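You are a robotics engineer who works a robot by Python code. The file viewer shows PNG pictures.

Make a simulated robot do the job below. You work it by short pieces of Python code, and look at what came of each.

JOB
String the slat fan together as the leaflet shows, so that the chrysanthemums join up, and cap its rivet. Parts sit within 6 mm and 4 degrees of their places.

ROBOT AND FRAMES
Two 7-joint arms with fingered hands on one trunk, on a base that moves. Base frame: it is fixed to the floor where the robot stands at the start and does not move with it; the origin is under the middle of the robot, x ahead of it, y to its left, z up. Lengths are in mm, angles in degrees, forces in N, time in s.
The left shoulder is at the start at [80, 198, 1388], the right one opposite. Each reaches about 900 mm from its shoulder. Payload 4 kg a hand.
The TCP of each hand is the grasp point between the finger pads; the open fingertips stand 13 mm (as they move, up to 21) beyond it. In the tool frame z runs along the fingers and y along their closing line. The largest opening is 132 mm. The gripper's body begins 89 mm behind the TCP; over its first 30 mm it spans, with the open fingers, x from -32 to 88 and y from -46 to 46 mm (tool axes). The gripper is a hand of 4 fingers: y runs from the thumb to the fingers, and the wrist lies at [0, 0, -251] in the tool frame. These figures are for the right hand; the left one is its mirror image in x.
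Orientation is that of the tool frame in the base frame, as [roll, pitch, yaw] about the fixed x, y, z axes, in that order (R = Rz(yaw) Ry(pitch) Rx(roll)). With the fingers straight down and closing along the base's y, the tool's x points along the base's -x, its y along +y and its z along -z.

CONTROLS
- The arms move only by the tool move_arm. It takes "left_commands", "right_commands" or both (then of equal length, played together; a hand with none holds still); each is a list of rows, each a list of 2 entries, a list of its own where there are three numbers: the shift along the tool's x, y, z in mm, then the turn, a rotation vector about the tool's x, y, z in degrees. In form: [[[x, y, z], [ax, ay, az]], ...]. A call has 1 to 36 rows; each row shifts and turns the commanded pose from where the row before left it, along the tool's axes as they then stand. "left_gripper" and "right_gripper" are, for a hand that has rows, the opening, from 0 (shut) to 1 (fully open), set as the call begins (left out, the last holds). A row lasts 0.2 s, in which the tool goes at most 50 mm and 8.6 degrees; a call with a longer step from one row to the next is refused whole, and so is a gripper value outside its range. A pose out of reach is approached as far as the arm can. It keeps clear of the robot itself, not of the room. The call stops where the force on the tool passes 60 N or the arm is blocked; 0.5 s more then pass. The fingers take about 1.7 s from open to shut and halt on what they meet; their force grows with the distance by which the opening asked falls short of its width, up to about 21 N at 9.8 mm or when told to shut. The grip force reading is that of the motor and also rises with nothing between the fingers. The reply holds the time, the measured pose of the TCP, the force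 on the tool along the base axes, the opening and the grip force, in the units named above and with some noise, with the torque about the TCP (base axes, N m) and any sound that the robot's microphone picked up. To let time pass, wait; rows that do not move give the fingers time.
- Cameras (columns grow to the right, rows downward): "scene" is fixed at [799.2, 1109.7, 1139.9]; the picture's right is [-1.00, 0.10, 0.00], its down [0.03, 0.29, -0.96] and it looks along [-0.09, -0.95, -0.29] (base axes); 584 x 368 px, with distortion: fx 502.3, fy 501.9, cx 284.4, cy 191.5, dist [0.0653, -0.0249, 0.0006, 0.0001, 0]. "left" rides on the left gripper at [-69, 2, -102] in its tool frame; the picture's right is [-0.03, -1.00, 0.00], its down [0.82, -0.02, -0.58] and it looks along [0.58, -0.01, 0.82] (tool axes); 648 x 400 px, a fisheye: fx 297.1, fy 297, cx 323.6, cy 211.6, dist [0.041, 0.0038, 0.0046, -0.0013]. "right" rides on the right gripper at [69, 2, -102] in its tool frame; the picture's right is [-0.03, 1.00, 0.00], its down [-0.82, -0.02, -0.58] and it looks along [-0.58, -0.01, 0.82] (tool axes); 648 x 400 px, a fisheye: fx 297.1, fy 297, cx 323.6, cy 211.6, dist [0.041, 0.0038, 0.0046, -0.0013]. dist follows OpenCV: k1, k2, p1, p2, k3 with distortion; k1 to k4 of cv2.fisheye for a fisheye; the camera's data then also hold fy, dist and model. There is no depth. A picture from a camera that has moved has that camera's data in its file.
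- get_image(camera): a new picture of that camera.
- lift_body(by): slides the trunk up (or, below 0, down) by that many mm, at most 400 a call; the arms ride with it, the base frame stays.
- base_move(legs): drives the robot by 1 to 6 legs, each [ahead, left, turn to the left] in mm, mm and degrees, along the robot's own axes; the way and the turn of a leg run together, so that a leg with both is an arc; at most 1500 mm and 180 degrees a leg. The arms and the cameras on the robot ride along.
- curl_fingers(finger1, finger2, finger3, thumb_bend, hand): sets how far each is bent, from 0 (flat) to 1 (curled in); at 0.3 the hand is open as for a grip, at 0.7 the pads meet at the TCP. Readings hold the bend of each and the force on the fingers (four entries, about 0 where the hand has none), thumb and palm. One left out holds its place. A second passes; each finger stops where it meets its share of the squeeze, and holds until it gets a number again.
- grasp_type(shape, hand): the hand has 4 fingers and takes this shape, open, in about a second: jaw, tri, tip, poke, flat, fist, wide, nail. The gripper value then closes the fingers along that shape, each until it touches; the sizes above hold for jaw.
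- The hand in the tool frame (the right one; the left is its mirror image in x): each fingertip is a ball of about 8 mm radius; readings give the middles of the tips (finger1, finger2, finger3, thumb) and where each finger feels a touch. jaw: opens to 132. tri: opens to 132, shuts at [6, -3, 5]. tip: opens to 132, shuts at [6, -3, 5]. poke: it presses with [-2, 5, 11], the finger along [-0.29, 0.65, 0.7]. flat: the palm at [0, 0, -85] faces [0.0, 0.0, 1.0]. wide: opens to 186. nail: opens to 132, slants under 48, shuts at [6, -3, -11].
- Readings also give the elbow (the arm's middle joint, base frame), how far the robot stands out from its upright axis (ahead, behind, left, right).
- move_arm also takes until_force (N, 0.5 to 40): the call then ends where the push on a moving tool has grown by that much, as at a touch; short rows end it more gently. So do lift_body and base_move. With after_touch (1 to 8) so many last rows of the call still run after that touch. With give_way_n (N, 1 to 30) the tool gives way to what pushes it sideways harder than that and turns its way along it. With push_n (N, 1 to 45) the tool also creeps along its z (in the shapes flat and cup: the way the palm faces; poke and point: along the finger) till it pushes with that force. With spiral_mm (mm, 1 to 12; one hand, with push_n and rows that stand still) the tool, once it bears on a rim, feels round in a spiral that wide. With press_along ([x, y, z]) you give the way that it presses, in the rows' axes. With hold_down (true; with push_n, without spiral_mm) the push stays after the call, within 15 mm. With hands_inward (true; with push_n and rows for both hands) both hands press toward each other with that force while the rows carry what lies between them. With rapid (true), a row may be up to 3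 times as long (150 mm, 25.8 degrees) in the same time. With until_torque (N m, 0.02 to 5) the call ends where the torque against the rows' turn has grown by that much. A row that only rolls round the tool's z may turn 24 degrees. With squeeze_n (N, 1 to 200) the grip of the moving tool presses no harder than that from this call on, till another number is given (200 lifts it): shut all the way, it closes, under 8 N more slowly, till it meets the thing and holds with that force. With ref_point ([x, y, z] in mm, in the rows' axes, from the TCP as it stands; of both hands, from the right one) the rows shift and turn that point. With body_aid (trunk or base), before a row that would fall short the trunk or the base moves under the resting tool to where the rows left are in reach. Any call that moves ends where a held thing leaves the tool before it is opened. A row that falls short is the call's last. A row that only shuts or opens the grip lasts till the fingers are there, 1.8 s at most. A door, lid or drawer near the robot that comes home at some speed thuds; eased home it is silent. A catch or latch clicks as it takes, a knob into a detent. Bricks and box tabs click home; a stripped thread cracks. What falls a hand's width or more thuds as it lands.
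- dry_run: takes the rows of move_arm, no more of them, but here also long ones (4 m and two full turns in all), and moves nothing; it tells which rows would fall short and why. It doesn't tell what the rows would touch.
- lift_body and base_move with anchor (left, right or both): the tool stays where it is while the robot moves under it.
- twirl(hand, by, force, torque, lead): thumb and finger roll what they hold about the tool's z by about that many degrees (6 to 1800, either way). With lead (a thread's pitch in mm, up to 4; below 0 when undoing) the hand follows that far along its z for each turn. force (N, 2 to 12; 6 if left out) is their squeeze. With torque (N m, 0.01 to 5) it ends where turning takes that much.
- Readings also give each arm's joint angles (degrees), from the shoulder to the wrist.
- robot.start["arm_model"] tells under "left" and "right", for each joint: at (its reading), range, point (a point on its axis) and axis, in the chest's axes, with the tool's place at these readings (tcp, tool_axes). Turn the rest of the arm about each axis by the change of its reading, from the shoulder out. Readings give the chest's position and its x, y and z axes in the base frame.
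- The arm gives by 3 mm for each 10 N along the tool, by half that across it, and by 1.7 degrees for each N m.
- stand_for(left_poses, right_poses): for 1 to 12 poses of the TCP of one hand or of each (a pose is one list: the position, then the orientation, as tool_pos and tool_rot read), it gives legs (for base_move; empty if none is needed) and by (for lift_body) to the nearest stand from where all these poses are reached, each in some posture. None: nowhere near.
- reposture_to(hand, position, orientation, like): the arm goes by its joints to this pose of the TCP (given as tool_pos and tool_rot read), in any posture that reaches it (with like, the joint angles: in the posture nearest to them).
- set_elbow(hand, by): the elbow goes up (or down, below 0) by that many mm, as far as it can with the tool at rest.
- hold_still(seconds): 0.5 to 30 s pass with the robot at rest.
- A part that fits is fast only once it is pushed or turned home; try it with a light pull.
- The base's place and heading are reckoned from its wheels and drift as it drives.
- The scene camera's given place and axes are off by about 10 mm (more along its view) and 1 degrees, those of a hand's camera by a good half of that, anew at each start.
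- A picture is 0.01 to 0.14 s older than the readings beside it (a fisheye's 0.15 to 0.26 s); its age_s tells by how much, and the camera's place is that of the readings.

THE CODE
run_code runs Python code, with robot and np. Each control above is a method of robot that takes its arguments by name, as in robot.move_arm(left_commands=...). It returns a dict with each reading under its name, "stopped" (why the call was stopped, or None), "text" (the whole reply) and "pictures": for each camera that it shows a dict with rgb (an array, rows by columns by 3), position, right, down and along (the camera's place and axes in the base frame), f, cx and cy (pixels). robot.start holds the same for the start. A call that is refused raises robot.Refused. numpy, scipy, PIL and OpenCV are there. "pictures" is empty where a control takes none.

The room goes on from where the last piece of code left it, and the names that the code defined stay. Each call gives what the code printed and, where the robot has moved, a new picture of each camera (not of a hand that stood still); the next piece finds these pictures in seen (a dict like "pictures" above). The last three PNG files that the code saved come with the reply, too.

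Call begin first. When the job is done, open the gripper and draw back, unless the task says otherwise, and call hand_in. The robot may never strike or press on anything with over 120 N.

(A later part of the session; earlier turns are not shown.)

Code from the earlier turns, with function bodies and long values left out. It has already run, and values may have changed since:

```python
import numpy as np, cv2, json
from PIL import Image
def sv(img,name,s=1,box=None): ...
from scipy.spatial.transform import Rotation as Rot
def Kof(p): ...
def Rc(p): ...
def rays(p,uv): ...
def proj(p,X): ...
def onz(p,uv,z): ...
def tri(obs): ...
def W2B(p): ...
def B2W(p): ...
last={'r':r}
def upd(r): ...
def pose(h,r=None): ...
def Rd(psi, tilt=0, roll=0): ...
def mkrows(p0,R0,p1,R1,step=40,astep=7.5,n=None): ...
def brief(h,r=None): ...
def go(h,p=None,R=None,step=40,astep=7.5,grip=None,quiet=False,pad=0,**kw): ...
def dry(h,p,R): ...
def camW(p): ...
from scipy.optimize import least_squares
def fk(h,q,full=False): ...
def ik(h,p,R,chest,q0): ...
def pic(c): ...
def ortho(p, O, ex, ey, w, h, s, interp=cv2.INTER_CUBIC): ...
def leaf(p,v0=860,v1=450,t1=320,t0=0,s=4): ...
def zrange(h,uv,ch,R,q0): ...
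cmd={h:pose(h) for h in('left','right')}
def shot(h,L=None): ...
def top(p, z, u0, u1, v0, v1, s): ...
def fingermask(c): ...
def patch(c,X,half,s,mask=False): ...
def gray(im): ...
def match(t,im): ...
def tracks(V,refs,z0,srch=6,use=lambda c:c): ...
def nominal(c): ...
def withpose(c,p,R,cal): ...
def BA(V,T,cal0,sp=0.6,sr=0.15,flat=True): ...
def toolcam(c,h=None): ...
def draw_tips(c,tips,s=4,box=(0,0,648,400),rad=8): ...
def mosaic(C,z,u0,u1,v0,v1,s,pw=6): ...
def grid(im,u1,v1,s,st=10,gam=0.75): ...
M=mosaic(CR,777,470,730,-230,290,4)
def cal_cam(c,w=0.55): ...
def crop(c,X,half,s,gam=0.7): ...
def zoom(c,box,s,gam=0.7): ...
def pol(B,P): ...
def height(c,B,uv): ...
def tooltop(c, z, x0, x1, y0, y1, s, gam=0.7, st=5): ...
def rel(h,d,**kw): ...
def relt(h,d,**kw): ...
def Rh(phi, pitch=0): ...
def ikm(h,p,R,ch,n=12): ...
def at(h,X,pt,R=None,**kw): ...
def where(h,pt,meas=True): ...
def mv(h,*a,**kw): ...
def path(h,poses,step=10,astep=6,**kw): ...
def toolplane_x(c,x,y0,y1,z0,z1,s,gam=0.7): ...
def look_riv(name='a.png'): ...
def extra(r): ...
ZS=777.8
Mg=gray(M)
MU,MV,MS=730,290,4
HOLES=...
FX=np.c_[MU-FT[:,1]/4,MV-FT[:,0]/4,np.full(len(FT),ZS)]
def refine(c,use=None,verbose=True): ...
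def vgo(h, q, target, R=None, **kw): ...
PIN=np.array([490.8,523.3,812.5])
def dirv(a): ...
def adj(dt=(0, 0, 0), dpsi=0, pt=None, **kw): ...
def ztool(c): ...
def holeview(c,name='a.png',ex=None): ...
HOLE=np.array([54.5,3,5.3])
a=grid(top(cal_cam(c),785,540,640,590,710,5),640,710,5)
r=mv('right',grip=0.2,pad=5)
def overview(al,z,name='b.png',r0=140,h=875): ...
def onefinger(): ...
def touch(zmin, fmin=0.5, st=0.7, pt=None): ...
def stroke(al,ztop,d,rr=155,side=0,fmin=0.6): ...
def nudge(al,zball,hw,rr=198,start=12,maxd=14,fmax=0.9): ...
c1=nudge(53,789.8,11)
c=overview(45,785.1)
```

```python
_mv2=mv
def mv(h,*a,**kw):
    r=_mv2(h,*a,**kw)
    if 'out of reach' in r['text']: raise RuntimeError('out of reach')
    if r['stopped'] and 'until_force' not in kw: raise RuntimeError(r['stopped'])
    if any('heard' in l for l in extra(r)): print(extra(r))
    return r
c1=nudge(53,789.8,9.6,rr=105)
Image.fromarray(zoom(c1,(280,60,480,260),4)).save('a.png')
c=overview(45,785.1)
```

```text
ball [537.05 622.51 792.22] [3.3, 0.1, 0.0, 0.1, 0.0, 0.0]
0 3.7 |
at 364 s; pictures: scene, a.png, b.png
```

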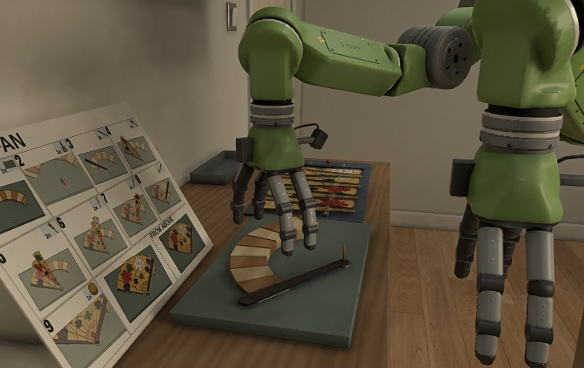

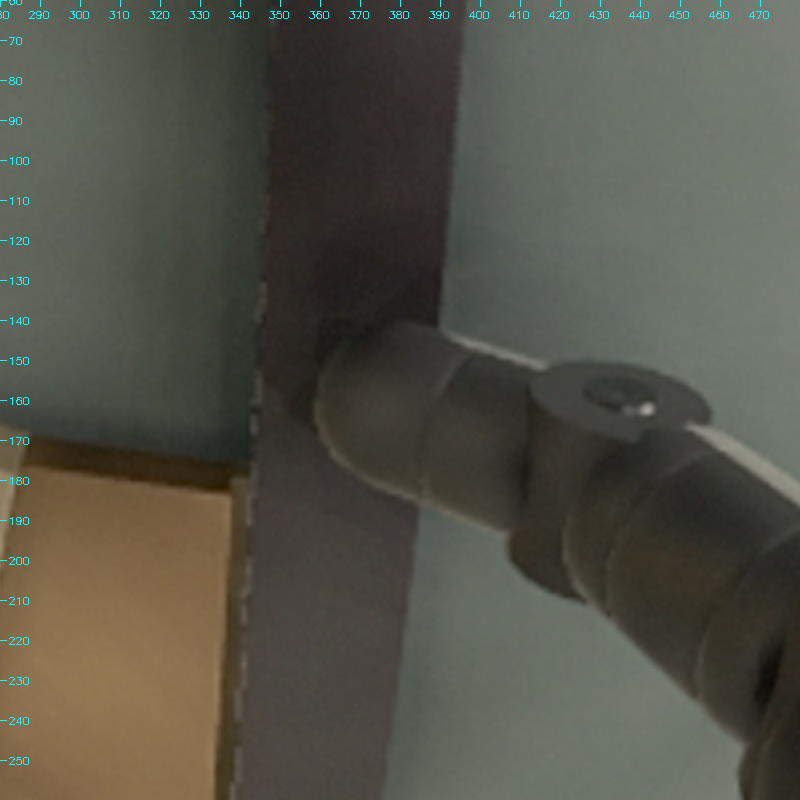

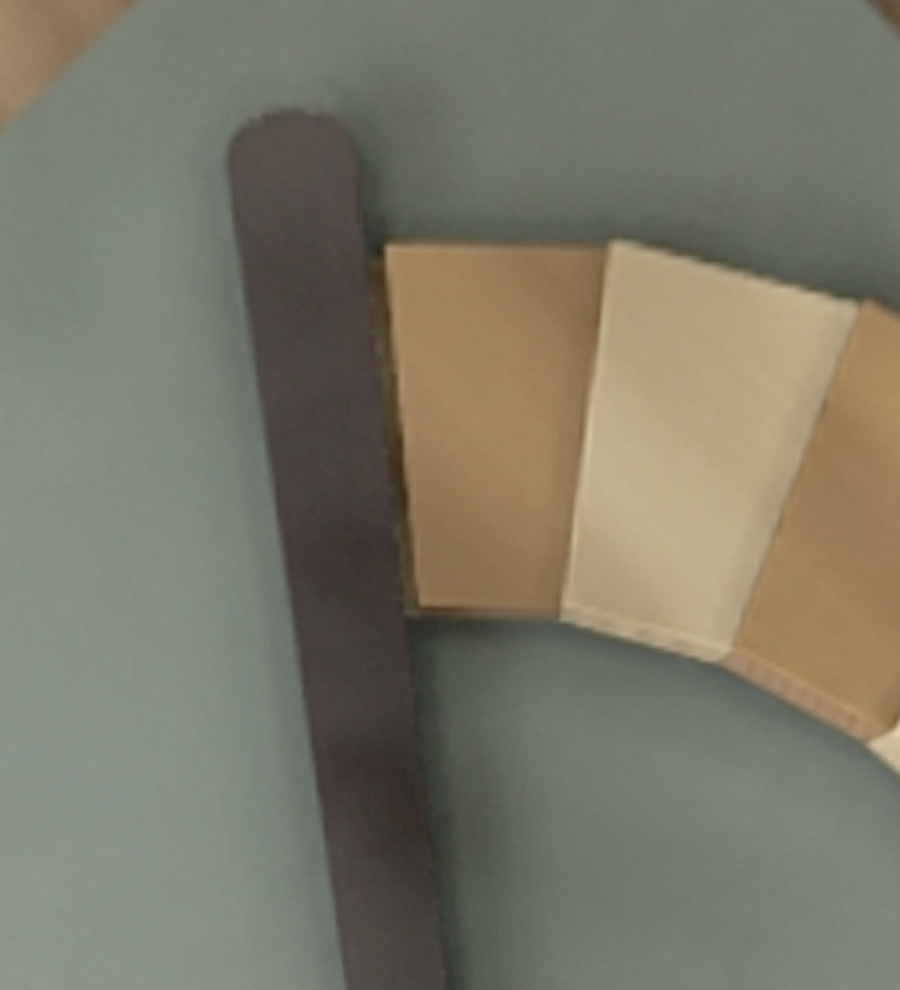

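```python
def onefinger():
    r=upd(robot.curl_fingers(finger1=0.62,finger2=0.1,finger3=0.1,thumb_bend=0.1,hand='right'))
    for i in range(8):
        r=upd(robot.hold_still(seconds=1.0)); print(r['right_fingertips'][0],end=' ')
        if r['right_bend'][0]>0.595: break
    r=upd(robot.hold_still(seconds=1.0)); print(r['right_fingertips'][0])
    return np.array([18.0,r['right_fingertips'][0][1],5.3])
c1=nudge(53,789.8,9.6,rr=105)
Image.fromarray(zoom(c1,(280,60,480,260),4)).save('a.png')
c=overview(45,785.1)
```

```text
[17.7, 44.4, 8.1] [18.0, 32.2, 8.0] [18.0, 22.3, 5.1] [17.2, 20.9, 6.1]
ball [536.99 618.49 788.91] [0.1, 0.0, 0.1, 0.0, 0.0, 0.1]
0 0.1 | 1 1.1 |
at 378 s; pictures: scene, a.png, b.png
```

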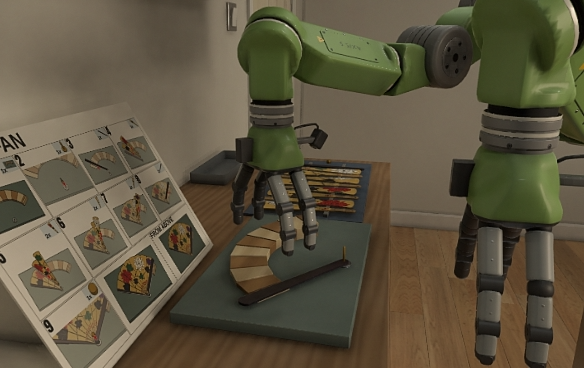

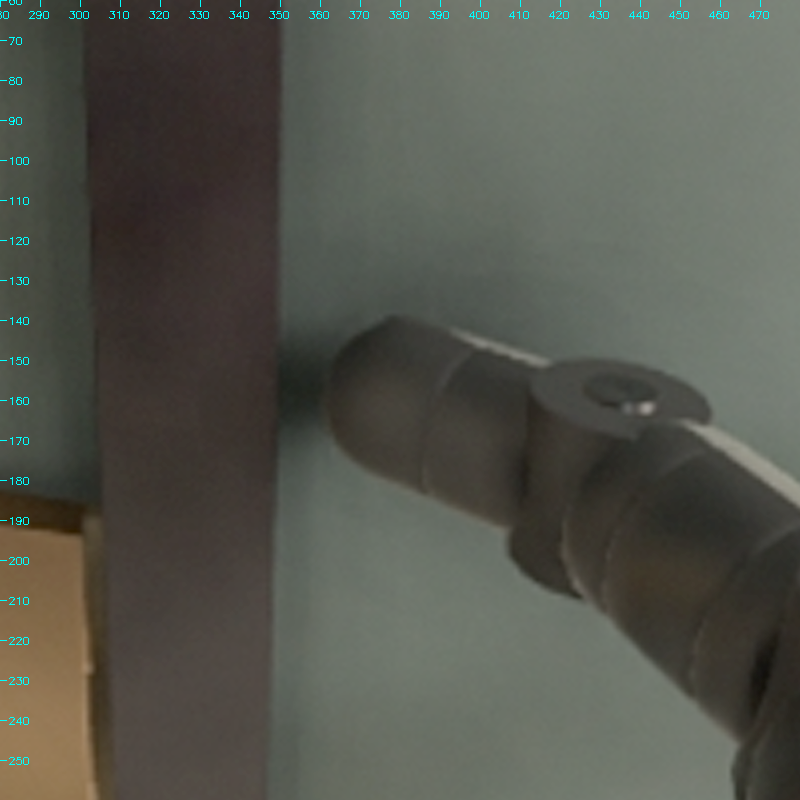

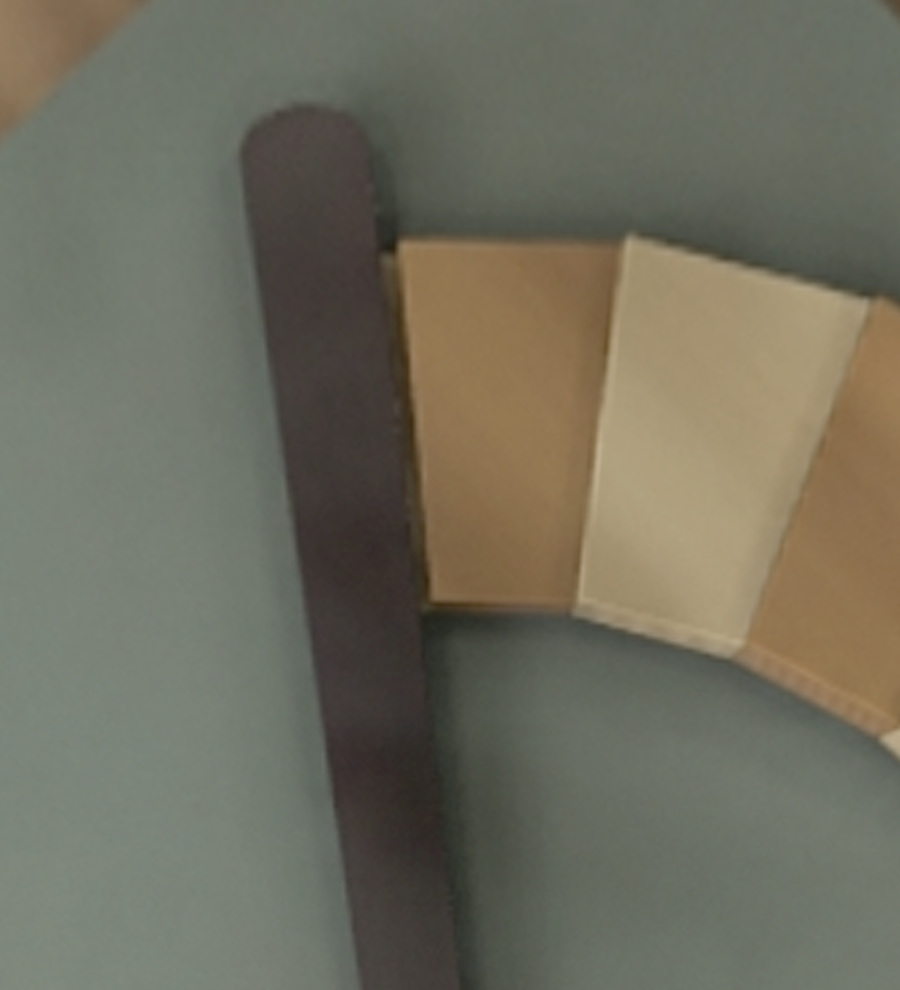

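```python
def onefinger():
    if last['r']['right_bend'][0]<0.5: mv('right',grip=0.2,pad=6,quiet=True)
    r=upd(robot.curl_fingers(finger1=0.62,finger2=0.1,finger3=0.1,thumb_bend=0.1,hand='right'))
    for i in range(8):
        r=upd(robot.hold_still(seconds=1.0))
        if r['right_bend'][0]>0.595 and max(r['right_bend'][1:])<0.14: break
    return np.array([18.0,r['right_fingertips'][0][1],5.3])
stroke(53,785.1,5.5,rr=145,side=2)
c=overview(45,785.1)
```

```text
touch [576.75 640.18 796.18] [1.4, 0.0, 0.0, 0.0, 0.0, 0.1]
[0.2, 0.0, 0.0, 0.1, 0.1, 0.1] [0.12, -0.11, 0.13] []
at 399 s; pictures: scene, b.png
```

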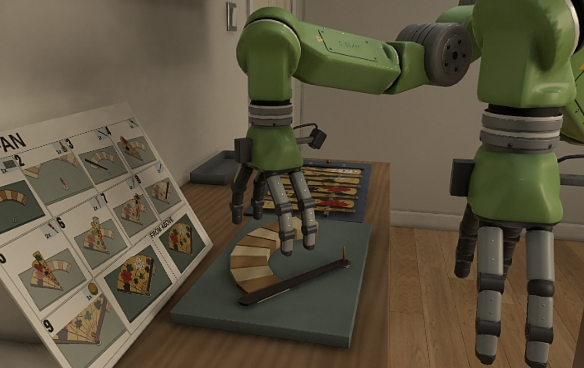

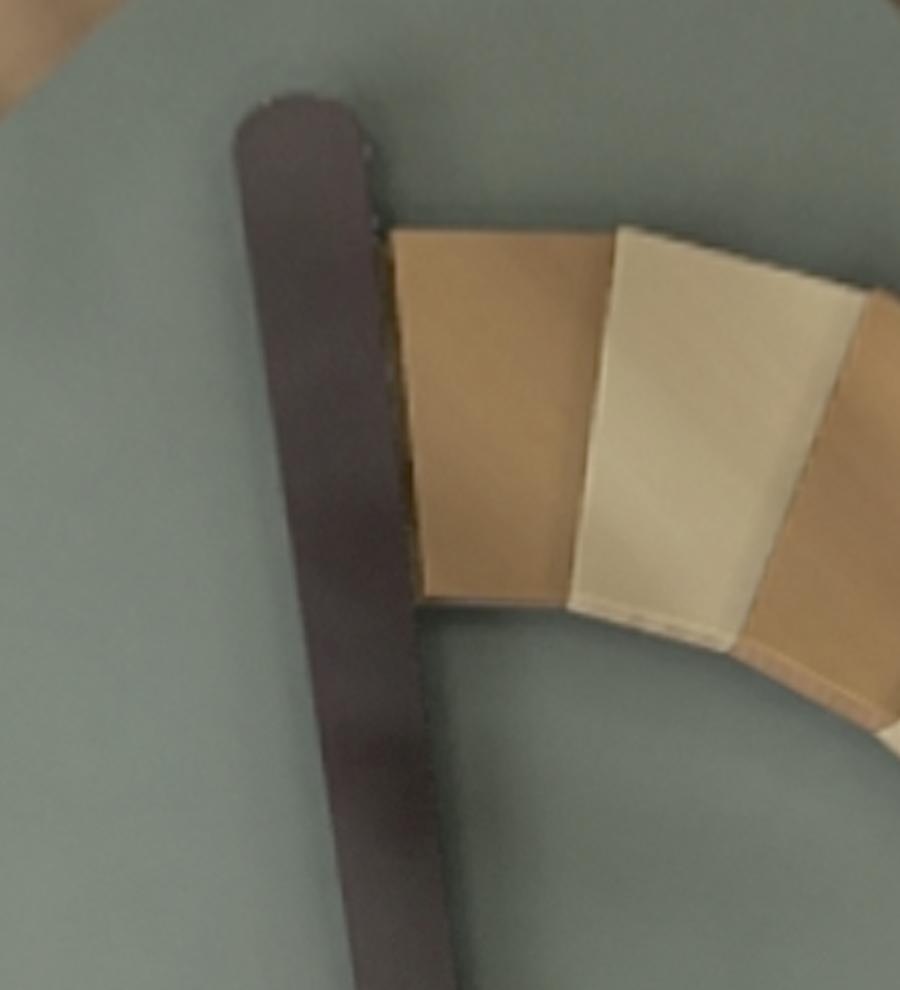

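```python
c1=nudge(53,791.3,9.6,rr=105,start=11,maxd=13,fmax=1.2)
Image.fromarray(zoom(c1,(280,60,480,260),4)).save('a.png')
c=overview(45,785.1)
```

```text
ball [538.03 619.56 791.22] [0.0, 0.0, 0.0, 0.1, 0.0, 0.1]
0 0.1 | 1 0.1 | 2 0.0 | 3 0.1 | 4 0.1 | 5 0.0 | 6 0.0 | 7 0.1 | 8 0.0 | 9 0.2 | 10 1.0 | 11 1.4 |
at 425 s; pictures: scene, a.png, b.png
```

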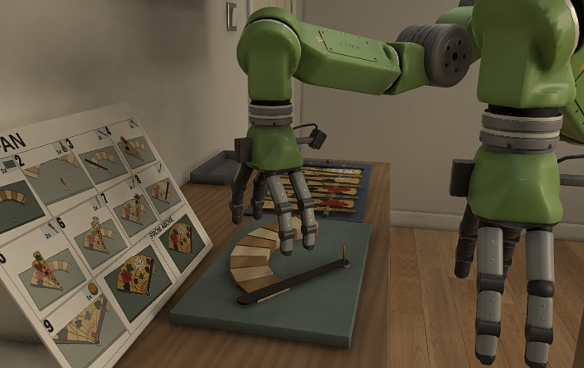

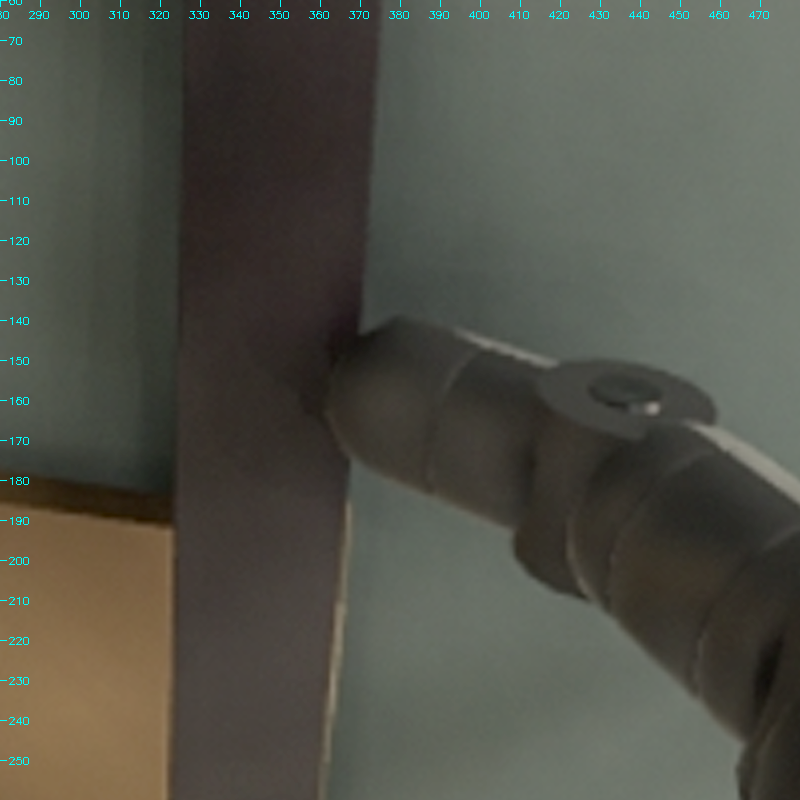

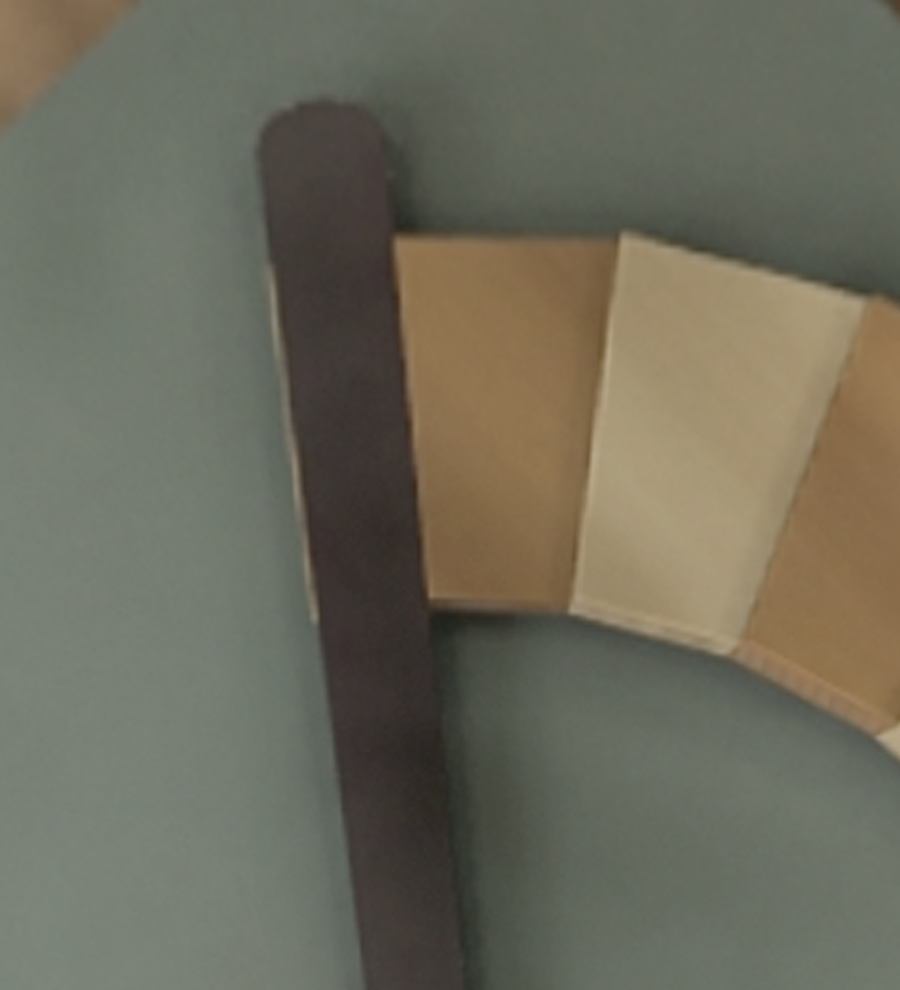

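```python
def hw(r): return np.where(r<48,8,8+(r-48)*0.113)
SL={}
Mf=M.astype(float); yel=cv2.blur((Mf[...,0]-Mf[...,2]),(2,2))
for k in range(1,9):
    u,v=HOLES[k]; x,y=int(round((MV-v)*4)),int(round((MU-u)*4))
    w=Mg[y-14:y+15,x-14:x+15]; w=np.clip((np.median(w[0])+w.min())/2-w,0,None)>0; yy,xx=np.nonzero(w)
    H=np.array([MU-(y-14+yy.mean())/4,MV-(x-14+xx.mean())/4]); sg=1 if u<600 else -1
    cs=[]
    for rr in range(194,201):
        row=int(round((MU-(H[0]+sg*rr))*4)); xc=int(round((MV-H[1])*4)); seg=yel[row,xc-125:xc+126]>40; i=np.nonzero(seg)[0]
        cs.append(((i[0]+i[-1])/2-125+xc,(i[-1]-i[0])/4))
    vc=MV-(np.median([a for a,b in cs])-0.5)/4
    ang=np.degrees(np.arctan2(vc-H[1],sg*197))
    d=FX[:,:2]-H; e=np.array([np.cos(np.radians(ang)),np.sin(np.radians(ang))]); n=np.array([-e[1],e[0]])
    # template in slat axes: up=+r, left=+s
    rs,ss=np.meshgrid(220-np.arange(940)/4,32-np.arange(257)/4,indexing='ij'); Wp=H+rs[...,None]*e+ss[...,None]*n
    tm=cv2.remap(M,((MV-Wp[...,1])*4).astype(np.float32),((MU-Wp[...,0])*4).astype(np.float32),cv2.INTER_CUBIC)
    msk=((np.abs(ss)<hw(rs)-4.3)&(rs>20)&(rs<200)).astype(np.uint8)
    f=cv2.goodFeaturesToTrack(gray(tm),30,0.02,22,mask=msk,blockSize=13).reshape(-1,2).round().astype(int)
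    f=np.vstack([[[128,880]],f])
    SL[k]=dict(H=H,ang=ang,tm=tm,g=gray(tm),f=f,P=np.c_[220-f[:,1]/4,32-f[:,0]/4,np.zeros(len(f))]); print(k,H,round(ang,2),np.median([b for a,b in cs]),len(f))
def Rz(a): return Rot.from_euler('z',a,degrees=True).as_matrix()
def slatpose(q,k,O,A,srch=(5,2),sd=(5,5,2,2,2,3),verbose=True):
    # q: camera, O: hole (top face), A: columns r,s,up - all in one frame
    s_=SL[k]; O=np.array(O,float); O0,A0=O.copy(),A.copy(); x=np.zeros(6)
    def mk(x): return O0+A0@x[:3],A0@Rot.from_rotvec(np.radians(x[3:])).as_matrix()
    for sr in srch:
        Ps=[];Us=[]
        for (px,py),p in zip(s_['f'],s_['P']):
            X=O+A@p; uv=proj(q,X)[0]
            if not(12<uv[0]<636 and 12<uv[1]<388): continue
            h=4.5+sr; im=gray(ortho(q,X+A[:,0]*h+A[:,1]*h,-A[:,1],-A[:,0],2*h+.26,2*h+.26,4))
            v,dx,dy=match(s_['g'][py-18:py+19,px-18:px+19],im)
            if v>0.78: Ps.append(p); Us.append(proj(q,X-A[:,0]*dy/4-A[:,1]*dx/4)[0])
        Ps=np.array(Ps);Us=np.array(Us)
        if len(Ps)<3: raise RuntimeError('few features %d'%len(Ps))
        def f(x):
            O,A=mk(x); return np.r_[(proj(q,O+Ps@A.T)-Us).ravel()/0.3,x/np.array(sd)]
        s=least_squares(f,x,loss='soft_l1'); s=least_squares(f,s.x,loss='cauchy'); x=s.x; O,A=mk(x)
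    if verbose: print('slat',k,'n',len(Ps),'hole seen',np.any(Ps[:,0]==0),'x',x,'med px %.2f'%(np.median(np.abs(s.fun[:-6]))*.3))
    return O,A
Image.fromarray(np.hstack([SL[k]['tm'][:,20:-20] for k in range(1,9)])).save('a.png')
mv('right',[545,300,860],Rd(180),grip=0.18,quiet=True)
mv('right',[551,51.7,806],Rd(180),step=25,pad=4)
c=shot('right'); q=cal_cam(c); qr=refine(c,use=lambda X:X[1]>-60)
for k in(1,3,7):
    O,A=slatpose(q,k,np.r_[SL[k]['H'],ZS],Rz(SL[k]['ang'])); print(O,np.degrees(np.arctan2(A[1,0],A[0,0])))
```

```text
1 [496.95  51.74] 0.04 50.0 15
2 [705.32 198.58] -179.91 49.75 31
3 [706.48 100.45] -179.91 50.25 31
4 [499.57 -46.59] 0.06 50.25 22
5 [496.35 245.15] 0.07 50.0 29
6 [706.78 -93.4 ] -179.93 50.5 31
7 [705.81   4.61] -179.9 50.5 27
8 [496.58 148.56] 0.09 50.0 31
right t=432 p [553.28  52.98 805.3 ] err [ 2.28  1.28 -0.7   0.3  -0.3   0.3 ] F [0.61 0.4  0.5 ] op 25.3 gf 0.0 stop None chest 1305.1
refine n 63 d [-0.49 -1.42  0.23 -0.14  0.21  0.01] med 0.06381775851393456 vp [552.79  51.56 805.53]
slat 1 n 15 hole seen True x [-0.11  1.08 -0.3  -0.04 -0.25 -0.  ] med px 0.07
[496.83  52.82 777.5 ] 0.035413595747533236
slat 3 n 15 hole seen True x [ 0.04 -1.08  0.62 -0.03  0.25 -0.01] med px 0.04
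[706.44 101.53 778.42] -179.9216303359368
slat 7 n 16 hole seen True x [ 0.11 -1.05  0.5  -0.16  0.23 -0.  ] med px 0.03
[705.69   5.66 778.3 ] -179.9005265636001
at 432 s; pictures: scene, right, a.png
```

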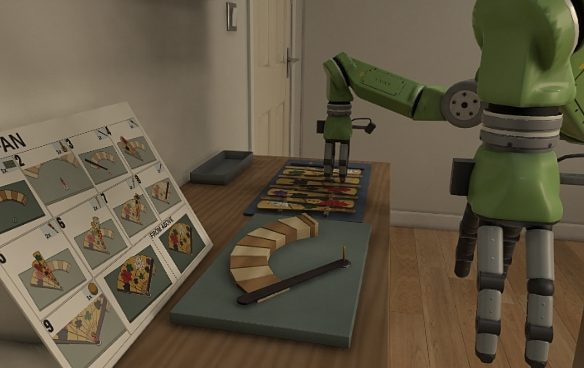

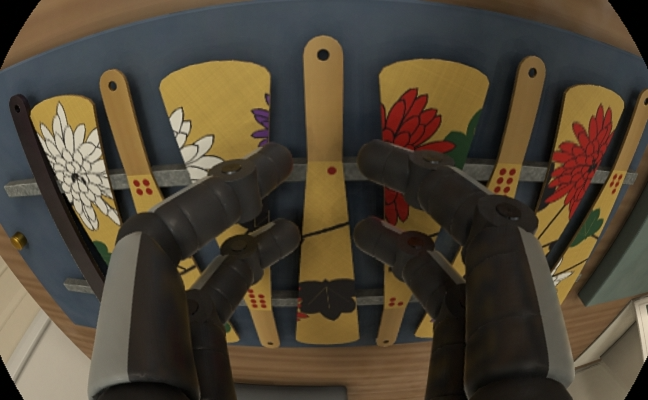

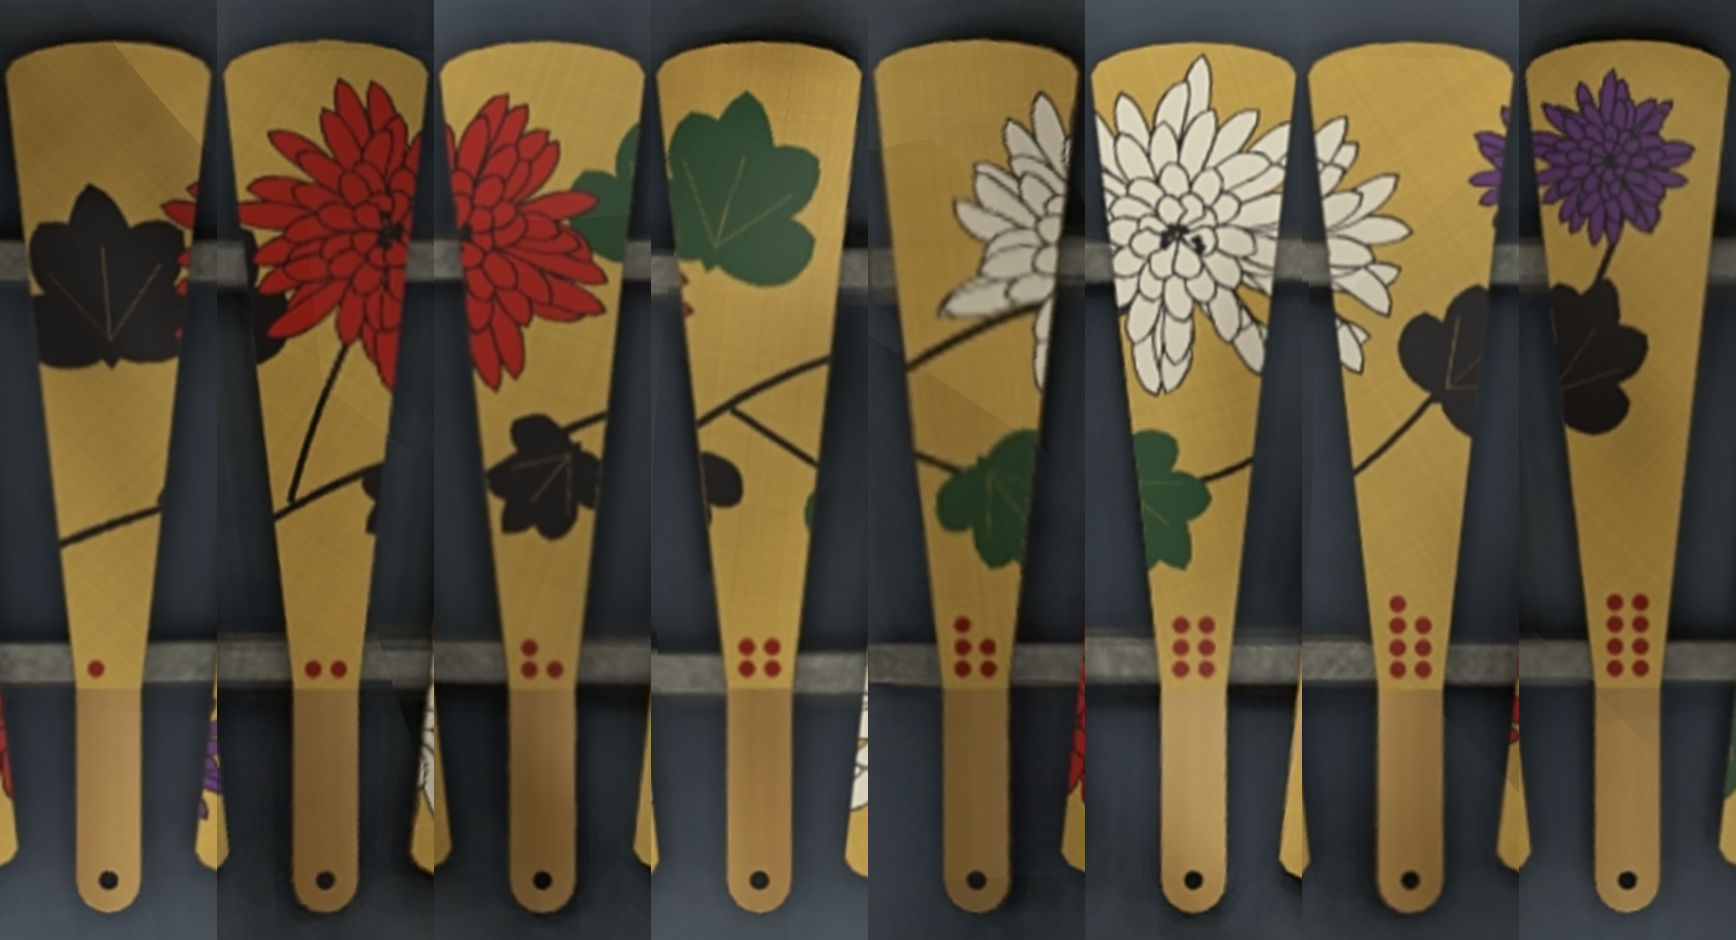

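```python
WP={k:(np.r_[SL[k]['H'],ZS],Rz(SL[k]['ang'])) for k in SL}
def see(k,srch=(5,2),verbose=True):
    # slat on the rails: pose in the frame of the commanded pose
    c=shot('right'); q=cal_cam(c); O,A=slatpose(q,k,*WP[k],srch=srch,sd=(5,5,2,.5,.5,3),verbose=verbose); WP[k]=(O,A)
    pm=c['tcp'][0]+0.55*(c['meas'][0]-c['tcp'][0]); Rm=c['meas'][1]
    Ot=Rm.T@(O-pm); At=Rm.T@A
    p,R=cmd['right']; 
    if verbose: print('  hole in tool',Ot,'yaw %.2f pitch %.2f roll %.2f'%tuple(np.degrees([np.arctan2(At[1,0],-At[0,0]),np.arcsin(At[2,0]),np.arcsin(At[2,1])])))
    return p+R@Ot,R@At,c
def slatR(A,tilt=0): return Rd(np.degrees(np.arctan2(A[1,0],A[0,0]))+180,tilt)
RP=np.array([-18,0.3,5.])
def spread(k,gopen=0.27):
    O,A,c=see(k)
    at('right',O+A@[73,0,12],RP,slatR(A,10),step=8,astep=4,pad=3,quiet=True)
    O,A,c=see(k)
    r=at('right',O+A@[73,0,2],RP,step=2.5,pad=3,quiet=True); print(r['right_finger forces'],r['right_opening'])
    O,A,c1=see(k)
    r=mv('right',grip=gopen,pad=4,quiet=True); print(r['right_finger forces'],r['right_opening'])
    O,A,c2=see(k)
    Image.fromarray(np.hstack([zoom(c,(170,0,480,400),2.5) for c in(c1,c2)])).save('a.png')
spread(1,0.25)
```

```text
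slat 1 n 15 hole seen True x [-0.12  1.06 -0.24 -0.02 -0.24  0.  ] med px 0.06
  hole in tool [55.88  0.37 27.67] yaw -0.26 pitch 0.06 roll 0.32
slat 1 n 15 hole seen True x [-0.77 -1.33 -0.16 -0.07  0.12 -0.05] med px 0.05
  hole in tool [52.04 -1.35 29.99] yaw 0.19 pitch -10.11 roll 0.13
[0.0, 0.1, 0.1, 0.0, 0.0, 0.0] 25.3
slat 1 n 15 hole seen True x [ 0.41 -0.22  0.2  -0.03  0.02  0.04] med px 0.06
  hole in tool [53.25  0.8  19.37] yaw 0.23 pitch -10.10 roll 0.16
[0.0, 0.0, 0.1, 0.0, 0.1, 0.0] 34.0
slat 1 n 15 hole seen True x [ 0.01 -0.09 -0.12  0.12 -0.03 -0.01] med px 0.06
  hole in tool [53.23  0.81 19.42] yaw 0.22 pitch -10.03 roll 0.04
at 436 s; pictures: scene, right, a.png
```

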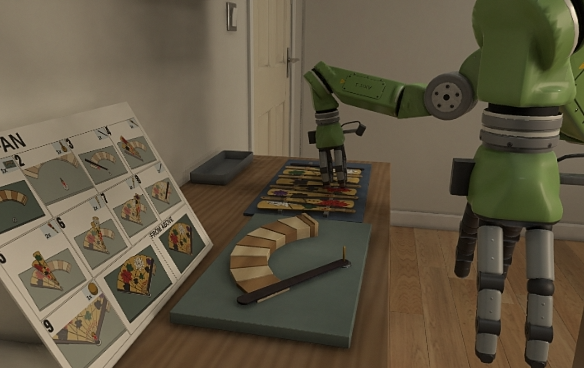

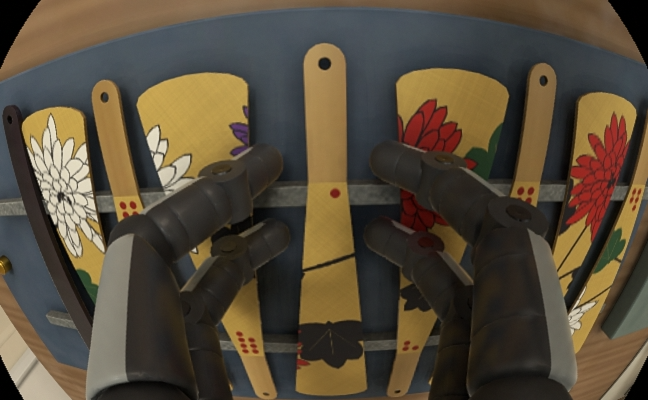

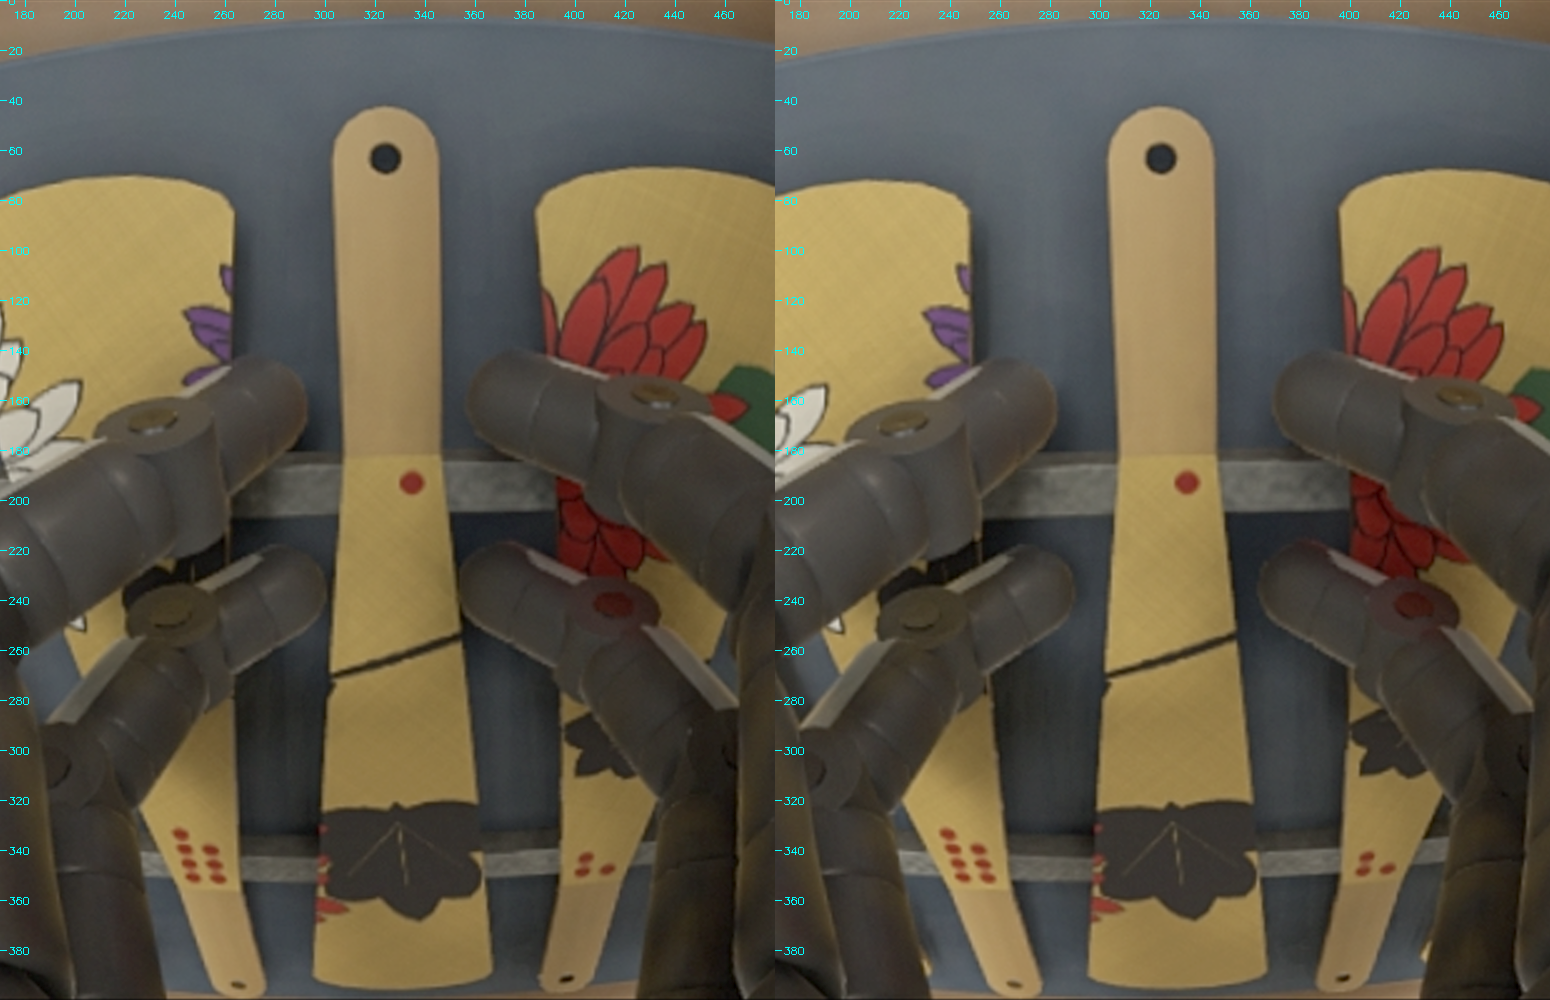

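```python
GH=np.array([55,0.3,4.9])
HELD={}
def held(k,verbose=True,c=None,srch=(4,2)):
    c=c or shot('right'); O,A=slatpose(toolcam(c),k,*HELD[k],srch=srch,sd=(3,3,2,3,2,3),verbose=verbose); HELD[k]=(O,A)
    if verbose: print('  held: hole',O,'yaw %.2f pitch %.2f roll %.2f'%tuple(np.degrees([np.arctan2(A[1,0],-A[0,0]),np.arcsin(A[2,0]),np.arcsin(A[2,1])])))
    return O,A,c
def pick(k,g=0.175):
    mv('right',grip=g,pad=2,quiet=True)
    O,A,c=see(k,verbose=False)
    r=at('right',O+[0,0,3],GH,slatR(A),step=2.5,astep=2.5,pad=3,quiet=True); print(r['right_finger forces'],r['right_opening'])
    O,A,c=see(k)
    r=at('right',O+[0,0,0.3],GH,slatR(A),step=1.5,pad=3,quiet=True)
    for i in range(5):
        O,A,c=see(k,verbose=False); zt=(cmd['right'][1].T@(O-cmd['right'][0]))[2]
        print('  z %.2f'%zt,r['right_finger forces'])
        if sum(r['right_finger forces'])>0.9 or zt<4.0: break
        r=rel('right',[0,0,-0.7],pad=3,quiet=True)
    p,R=cmd['right']; HELD[k]=(R.T@(O-p),R.T@A)
    r=mv('right',grip=0.0,squeeze_n=4,pad=6,quiet=True); print(r['right_finger forces'],r['right_opening'])
    held(k)
    r=rel('right',[0,0,6],step=2,pad=2,quiet=True); print(r['right_finger forces'],r['right_opening'])
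    return held(k)
O,A,c=pick(1)
```

```text
[0.1, 0.1, 0.0, 0.1, 0.0, 0.0] 21.9
slat 1 n 15 hole seen True x [ 0.3   1.87 -0.16 -0.17  0.1  -0.3 ] med px 0.06
  hole in tool [54.74  1.04  9.42] yaw -0.33 pitch -0.18 roll 0.50
  z 5.33 [0.1, 0.0, 0.1, 0.0, 0.0, 0.1]
  z 4.93 [0.0, 0.0, 3.7, 0.0, 0.1, 0.1]
[3.6, 5.6, 6.8, 0.0, 3.6, 0.0] 14.1
slat 1 n 14 hole seen True x [ 0.34  1.02  0.12 -0.29  0.27 -0.37] med px 0.06
  held: hole [55.22  0.87  4.82] yaw -0.19 pitch 0.09 roll 0.61
[3.8, 4.7, 4.7, 0.0, 3.8, 0.1] 14.0
slat 1 n 15 hole seen True x [ 0.06 -0.14  0.54 -0.67  0.71  0.26] med px 0.07
  held: hole [55.16  0.73  4.28] yaw 0.06 pitch 0.80 roll 1.28
at 445 s; pictures: scene, right
```

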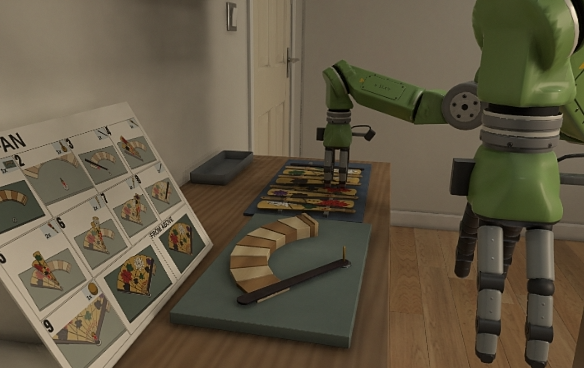

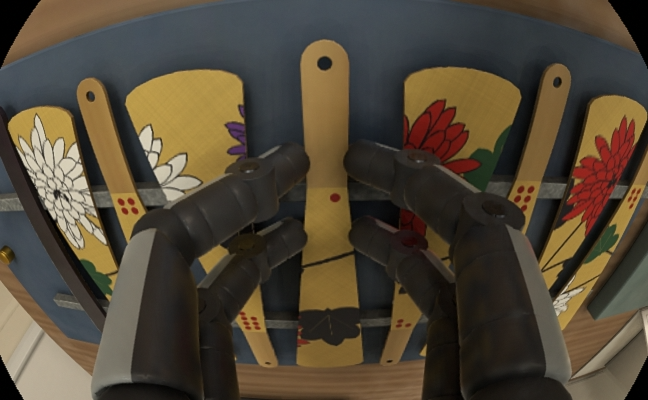

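```python
PIN=np.array([490.5,522.9,812.5])
AL={k:43.35-13.0*(k-1) for k in range(1,9)}
def yaw_in(A): return np.degrees(np.arctan2(A[1,0],-A[0,0]))
def carry(k,gap=0.7,turn=None):
    global HOLE
    rel('right',[0,0,45],step=9,quiet=True)
    al=AL[k]+gap; O,A=HELD[k]; R=Rd(180+al-yaw_in(A)); ps=[]
    p0,R0=cmd['right']
    if turn is not None: ps+=turn
    ps+=[([548,330,842],Rd(180)),(PIN+[0,0,18]+14*dirv(al)-R@O,R)]
    r=path('right',ps,step=25,astep=5,pad=3); print(extra(r))
    O,A,c0=held(k); HOLE=O.copy(); R=Rd(180+al-yaw_in(A))
    at('right',PIN+[0,0,8],O,R,step=5,pad=3,quiet=True)
    O,A,c=held(k); HOLE=O.copy(); holeview(c)
    zt=ztool(c0); Image.fromarray(tooltop(c0,zt-812.5,45,80,-16,16,14)).save('b.png')
carry(1)
```

```text
right t=452 [540.03 569.65 834.6 ] err [-0.72 -0.76 -0.18] F [-0.37  0.51 -0.4 ] op 13.1 [3.7, 4.2, 4.2, 0.0, 3.8, 0.0]
[]
slat 1 n 15 hole seen True x [ 0.24 -0.27  0.32  1.42  0.51 -0.16] med px 0.04
  held: hole [54.91  0.47  3.96] yaw -0.10 pitch 1.30 roll -0.14
slat 1 n 15 hole seen True x [ 0.17 -0.   -0.37 -0.07 -0.11  0.03] med px 0.04
  held: hole [54.75  0.47  4.33] yaw -0.07 pitch 1.19 roll -0.07
tcp z 823.9760385380409
at 453 s; pictures: scene, right, a.png, b.png
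```

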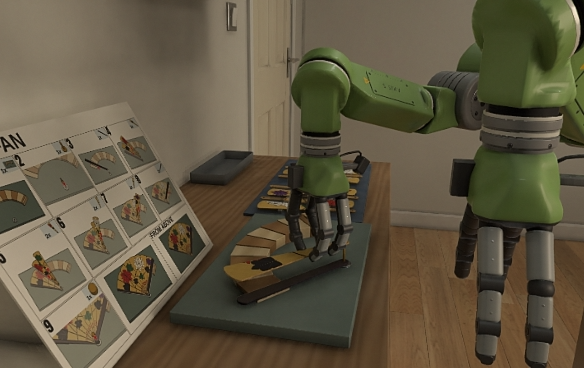

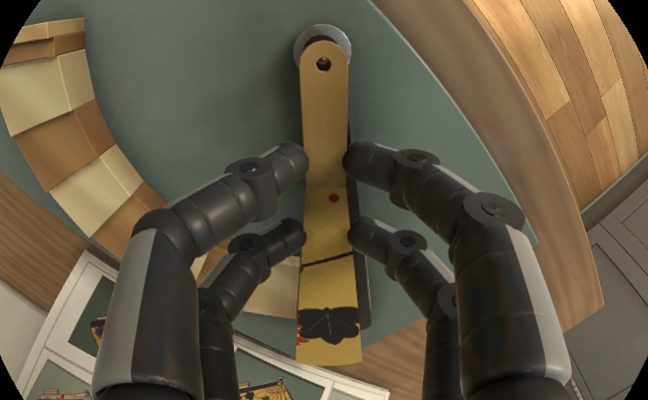

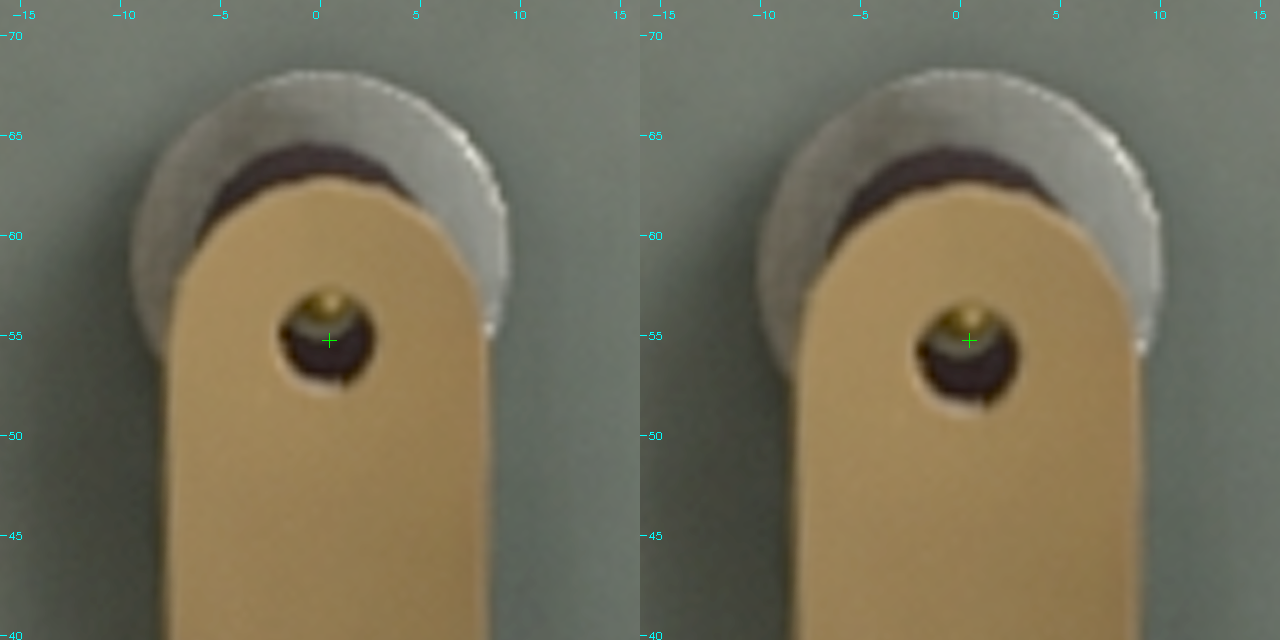

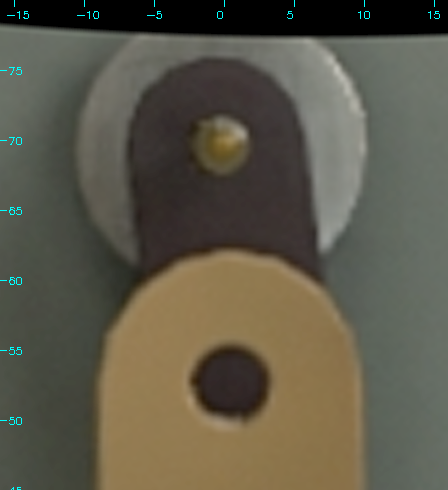

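```python
ZT=lambda k: 785.1+2.1*k      # top of part k (0 = first guard)
def lower(k,dt,gap=0.7):
    global HOLE
    adj([dt[0],dt[1],2],step=1.5,pad=2,quiet=True)
    r=rel('right',[0,0,-12],step=2,pad=3,quiet=True); print('F',r['right_mean force'],r['right_finger forces'])
    O,A,c=held(k); holeview(c)
    if abs(O[2]-HOLE[2])>1.2 or r['right_mean force'][2]>1.2: print('CHECK: may sit on the pin'); return
    p=cmd['right'][0].copy(); p[2]=min(p[2],ZT(k-1)+15.2)
    r=mv('right',p,step=2,pad=3); print('F',r['right_mean force'],r['right_finger forces'])
    for i in range(3):
        O,A,c=held(k,verbose=(i==0)); HOLE=O.copy(); Aw=pose('right')[1]@A; a=np.degrees(np.arctan2(Aw[1,0],Aw[0,0])); print('angle',a,'wanted',AL[k]+gap)
        if abs(AL[k]+gap-a)<0.25: break
        adj(dpsi=AL[k]+gap-a,pad=3,quiet=True)
    Image.fromarray(zoom(c,(230,200,430,400),4)).save('b.png')
lower(1,(0.9,0))
```

```text
F [-0.17, 0.57, 0.28] [4.5, 3.8, 4.3, 0.0, 3.3, 0.0]
slat 1 n 14 hole seen False x [ 0.01  0.68  0.59 -0.91 -0.01  0.07] med px 0.04
  held: hole [54.73  1.15  3.74] yaw 0.00 pitch 1.18 roll 0.84
tcp z 810.3172581490412
right t=458 p [529.67 561.65 801.7 ] err [-0.08  1.35  1.4   0.24  0.04 -0.03] F [-0.84  0.68  2.  ] op 13.4 gf 4.1 stop None chest 1295.7
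F [-0.67, 0.17, 2.67] [4.0, 6.8, 4.3, 0.0, 4.0, 0.0]
slat 1 n 13 hole seen False x [-0.   -0.48 -0.1   0.68  0.3   0.21] med px 0.06
  held: hole [54.73  0.67  3.84] yaw 0.20 pitch 1.48 roll 0.15
angle 44.31244014192548 wanted 44.050000000000004
angle 44.33786191153168 wanted 44.050000000000004
angle 43.99344828060377 wanted 44.050000000000004
at 460 s; pictures: scene, right, a.png, b.png
```

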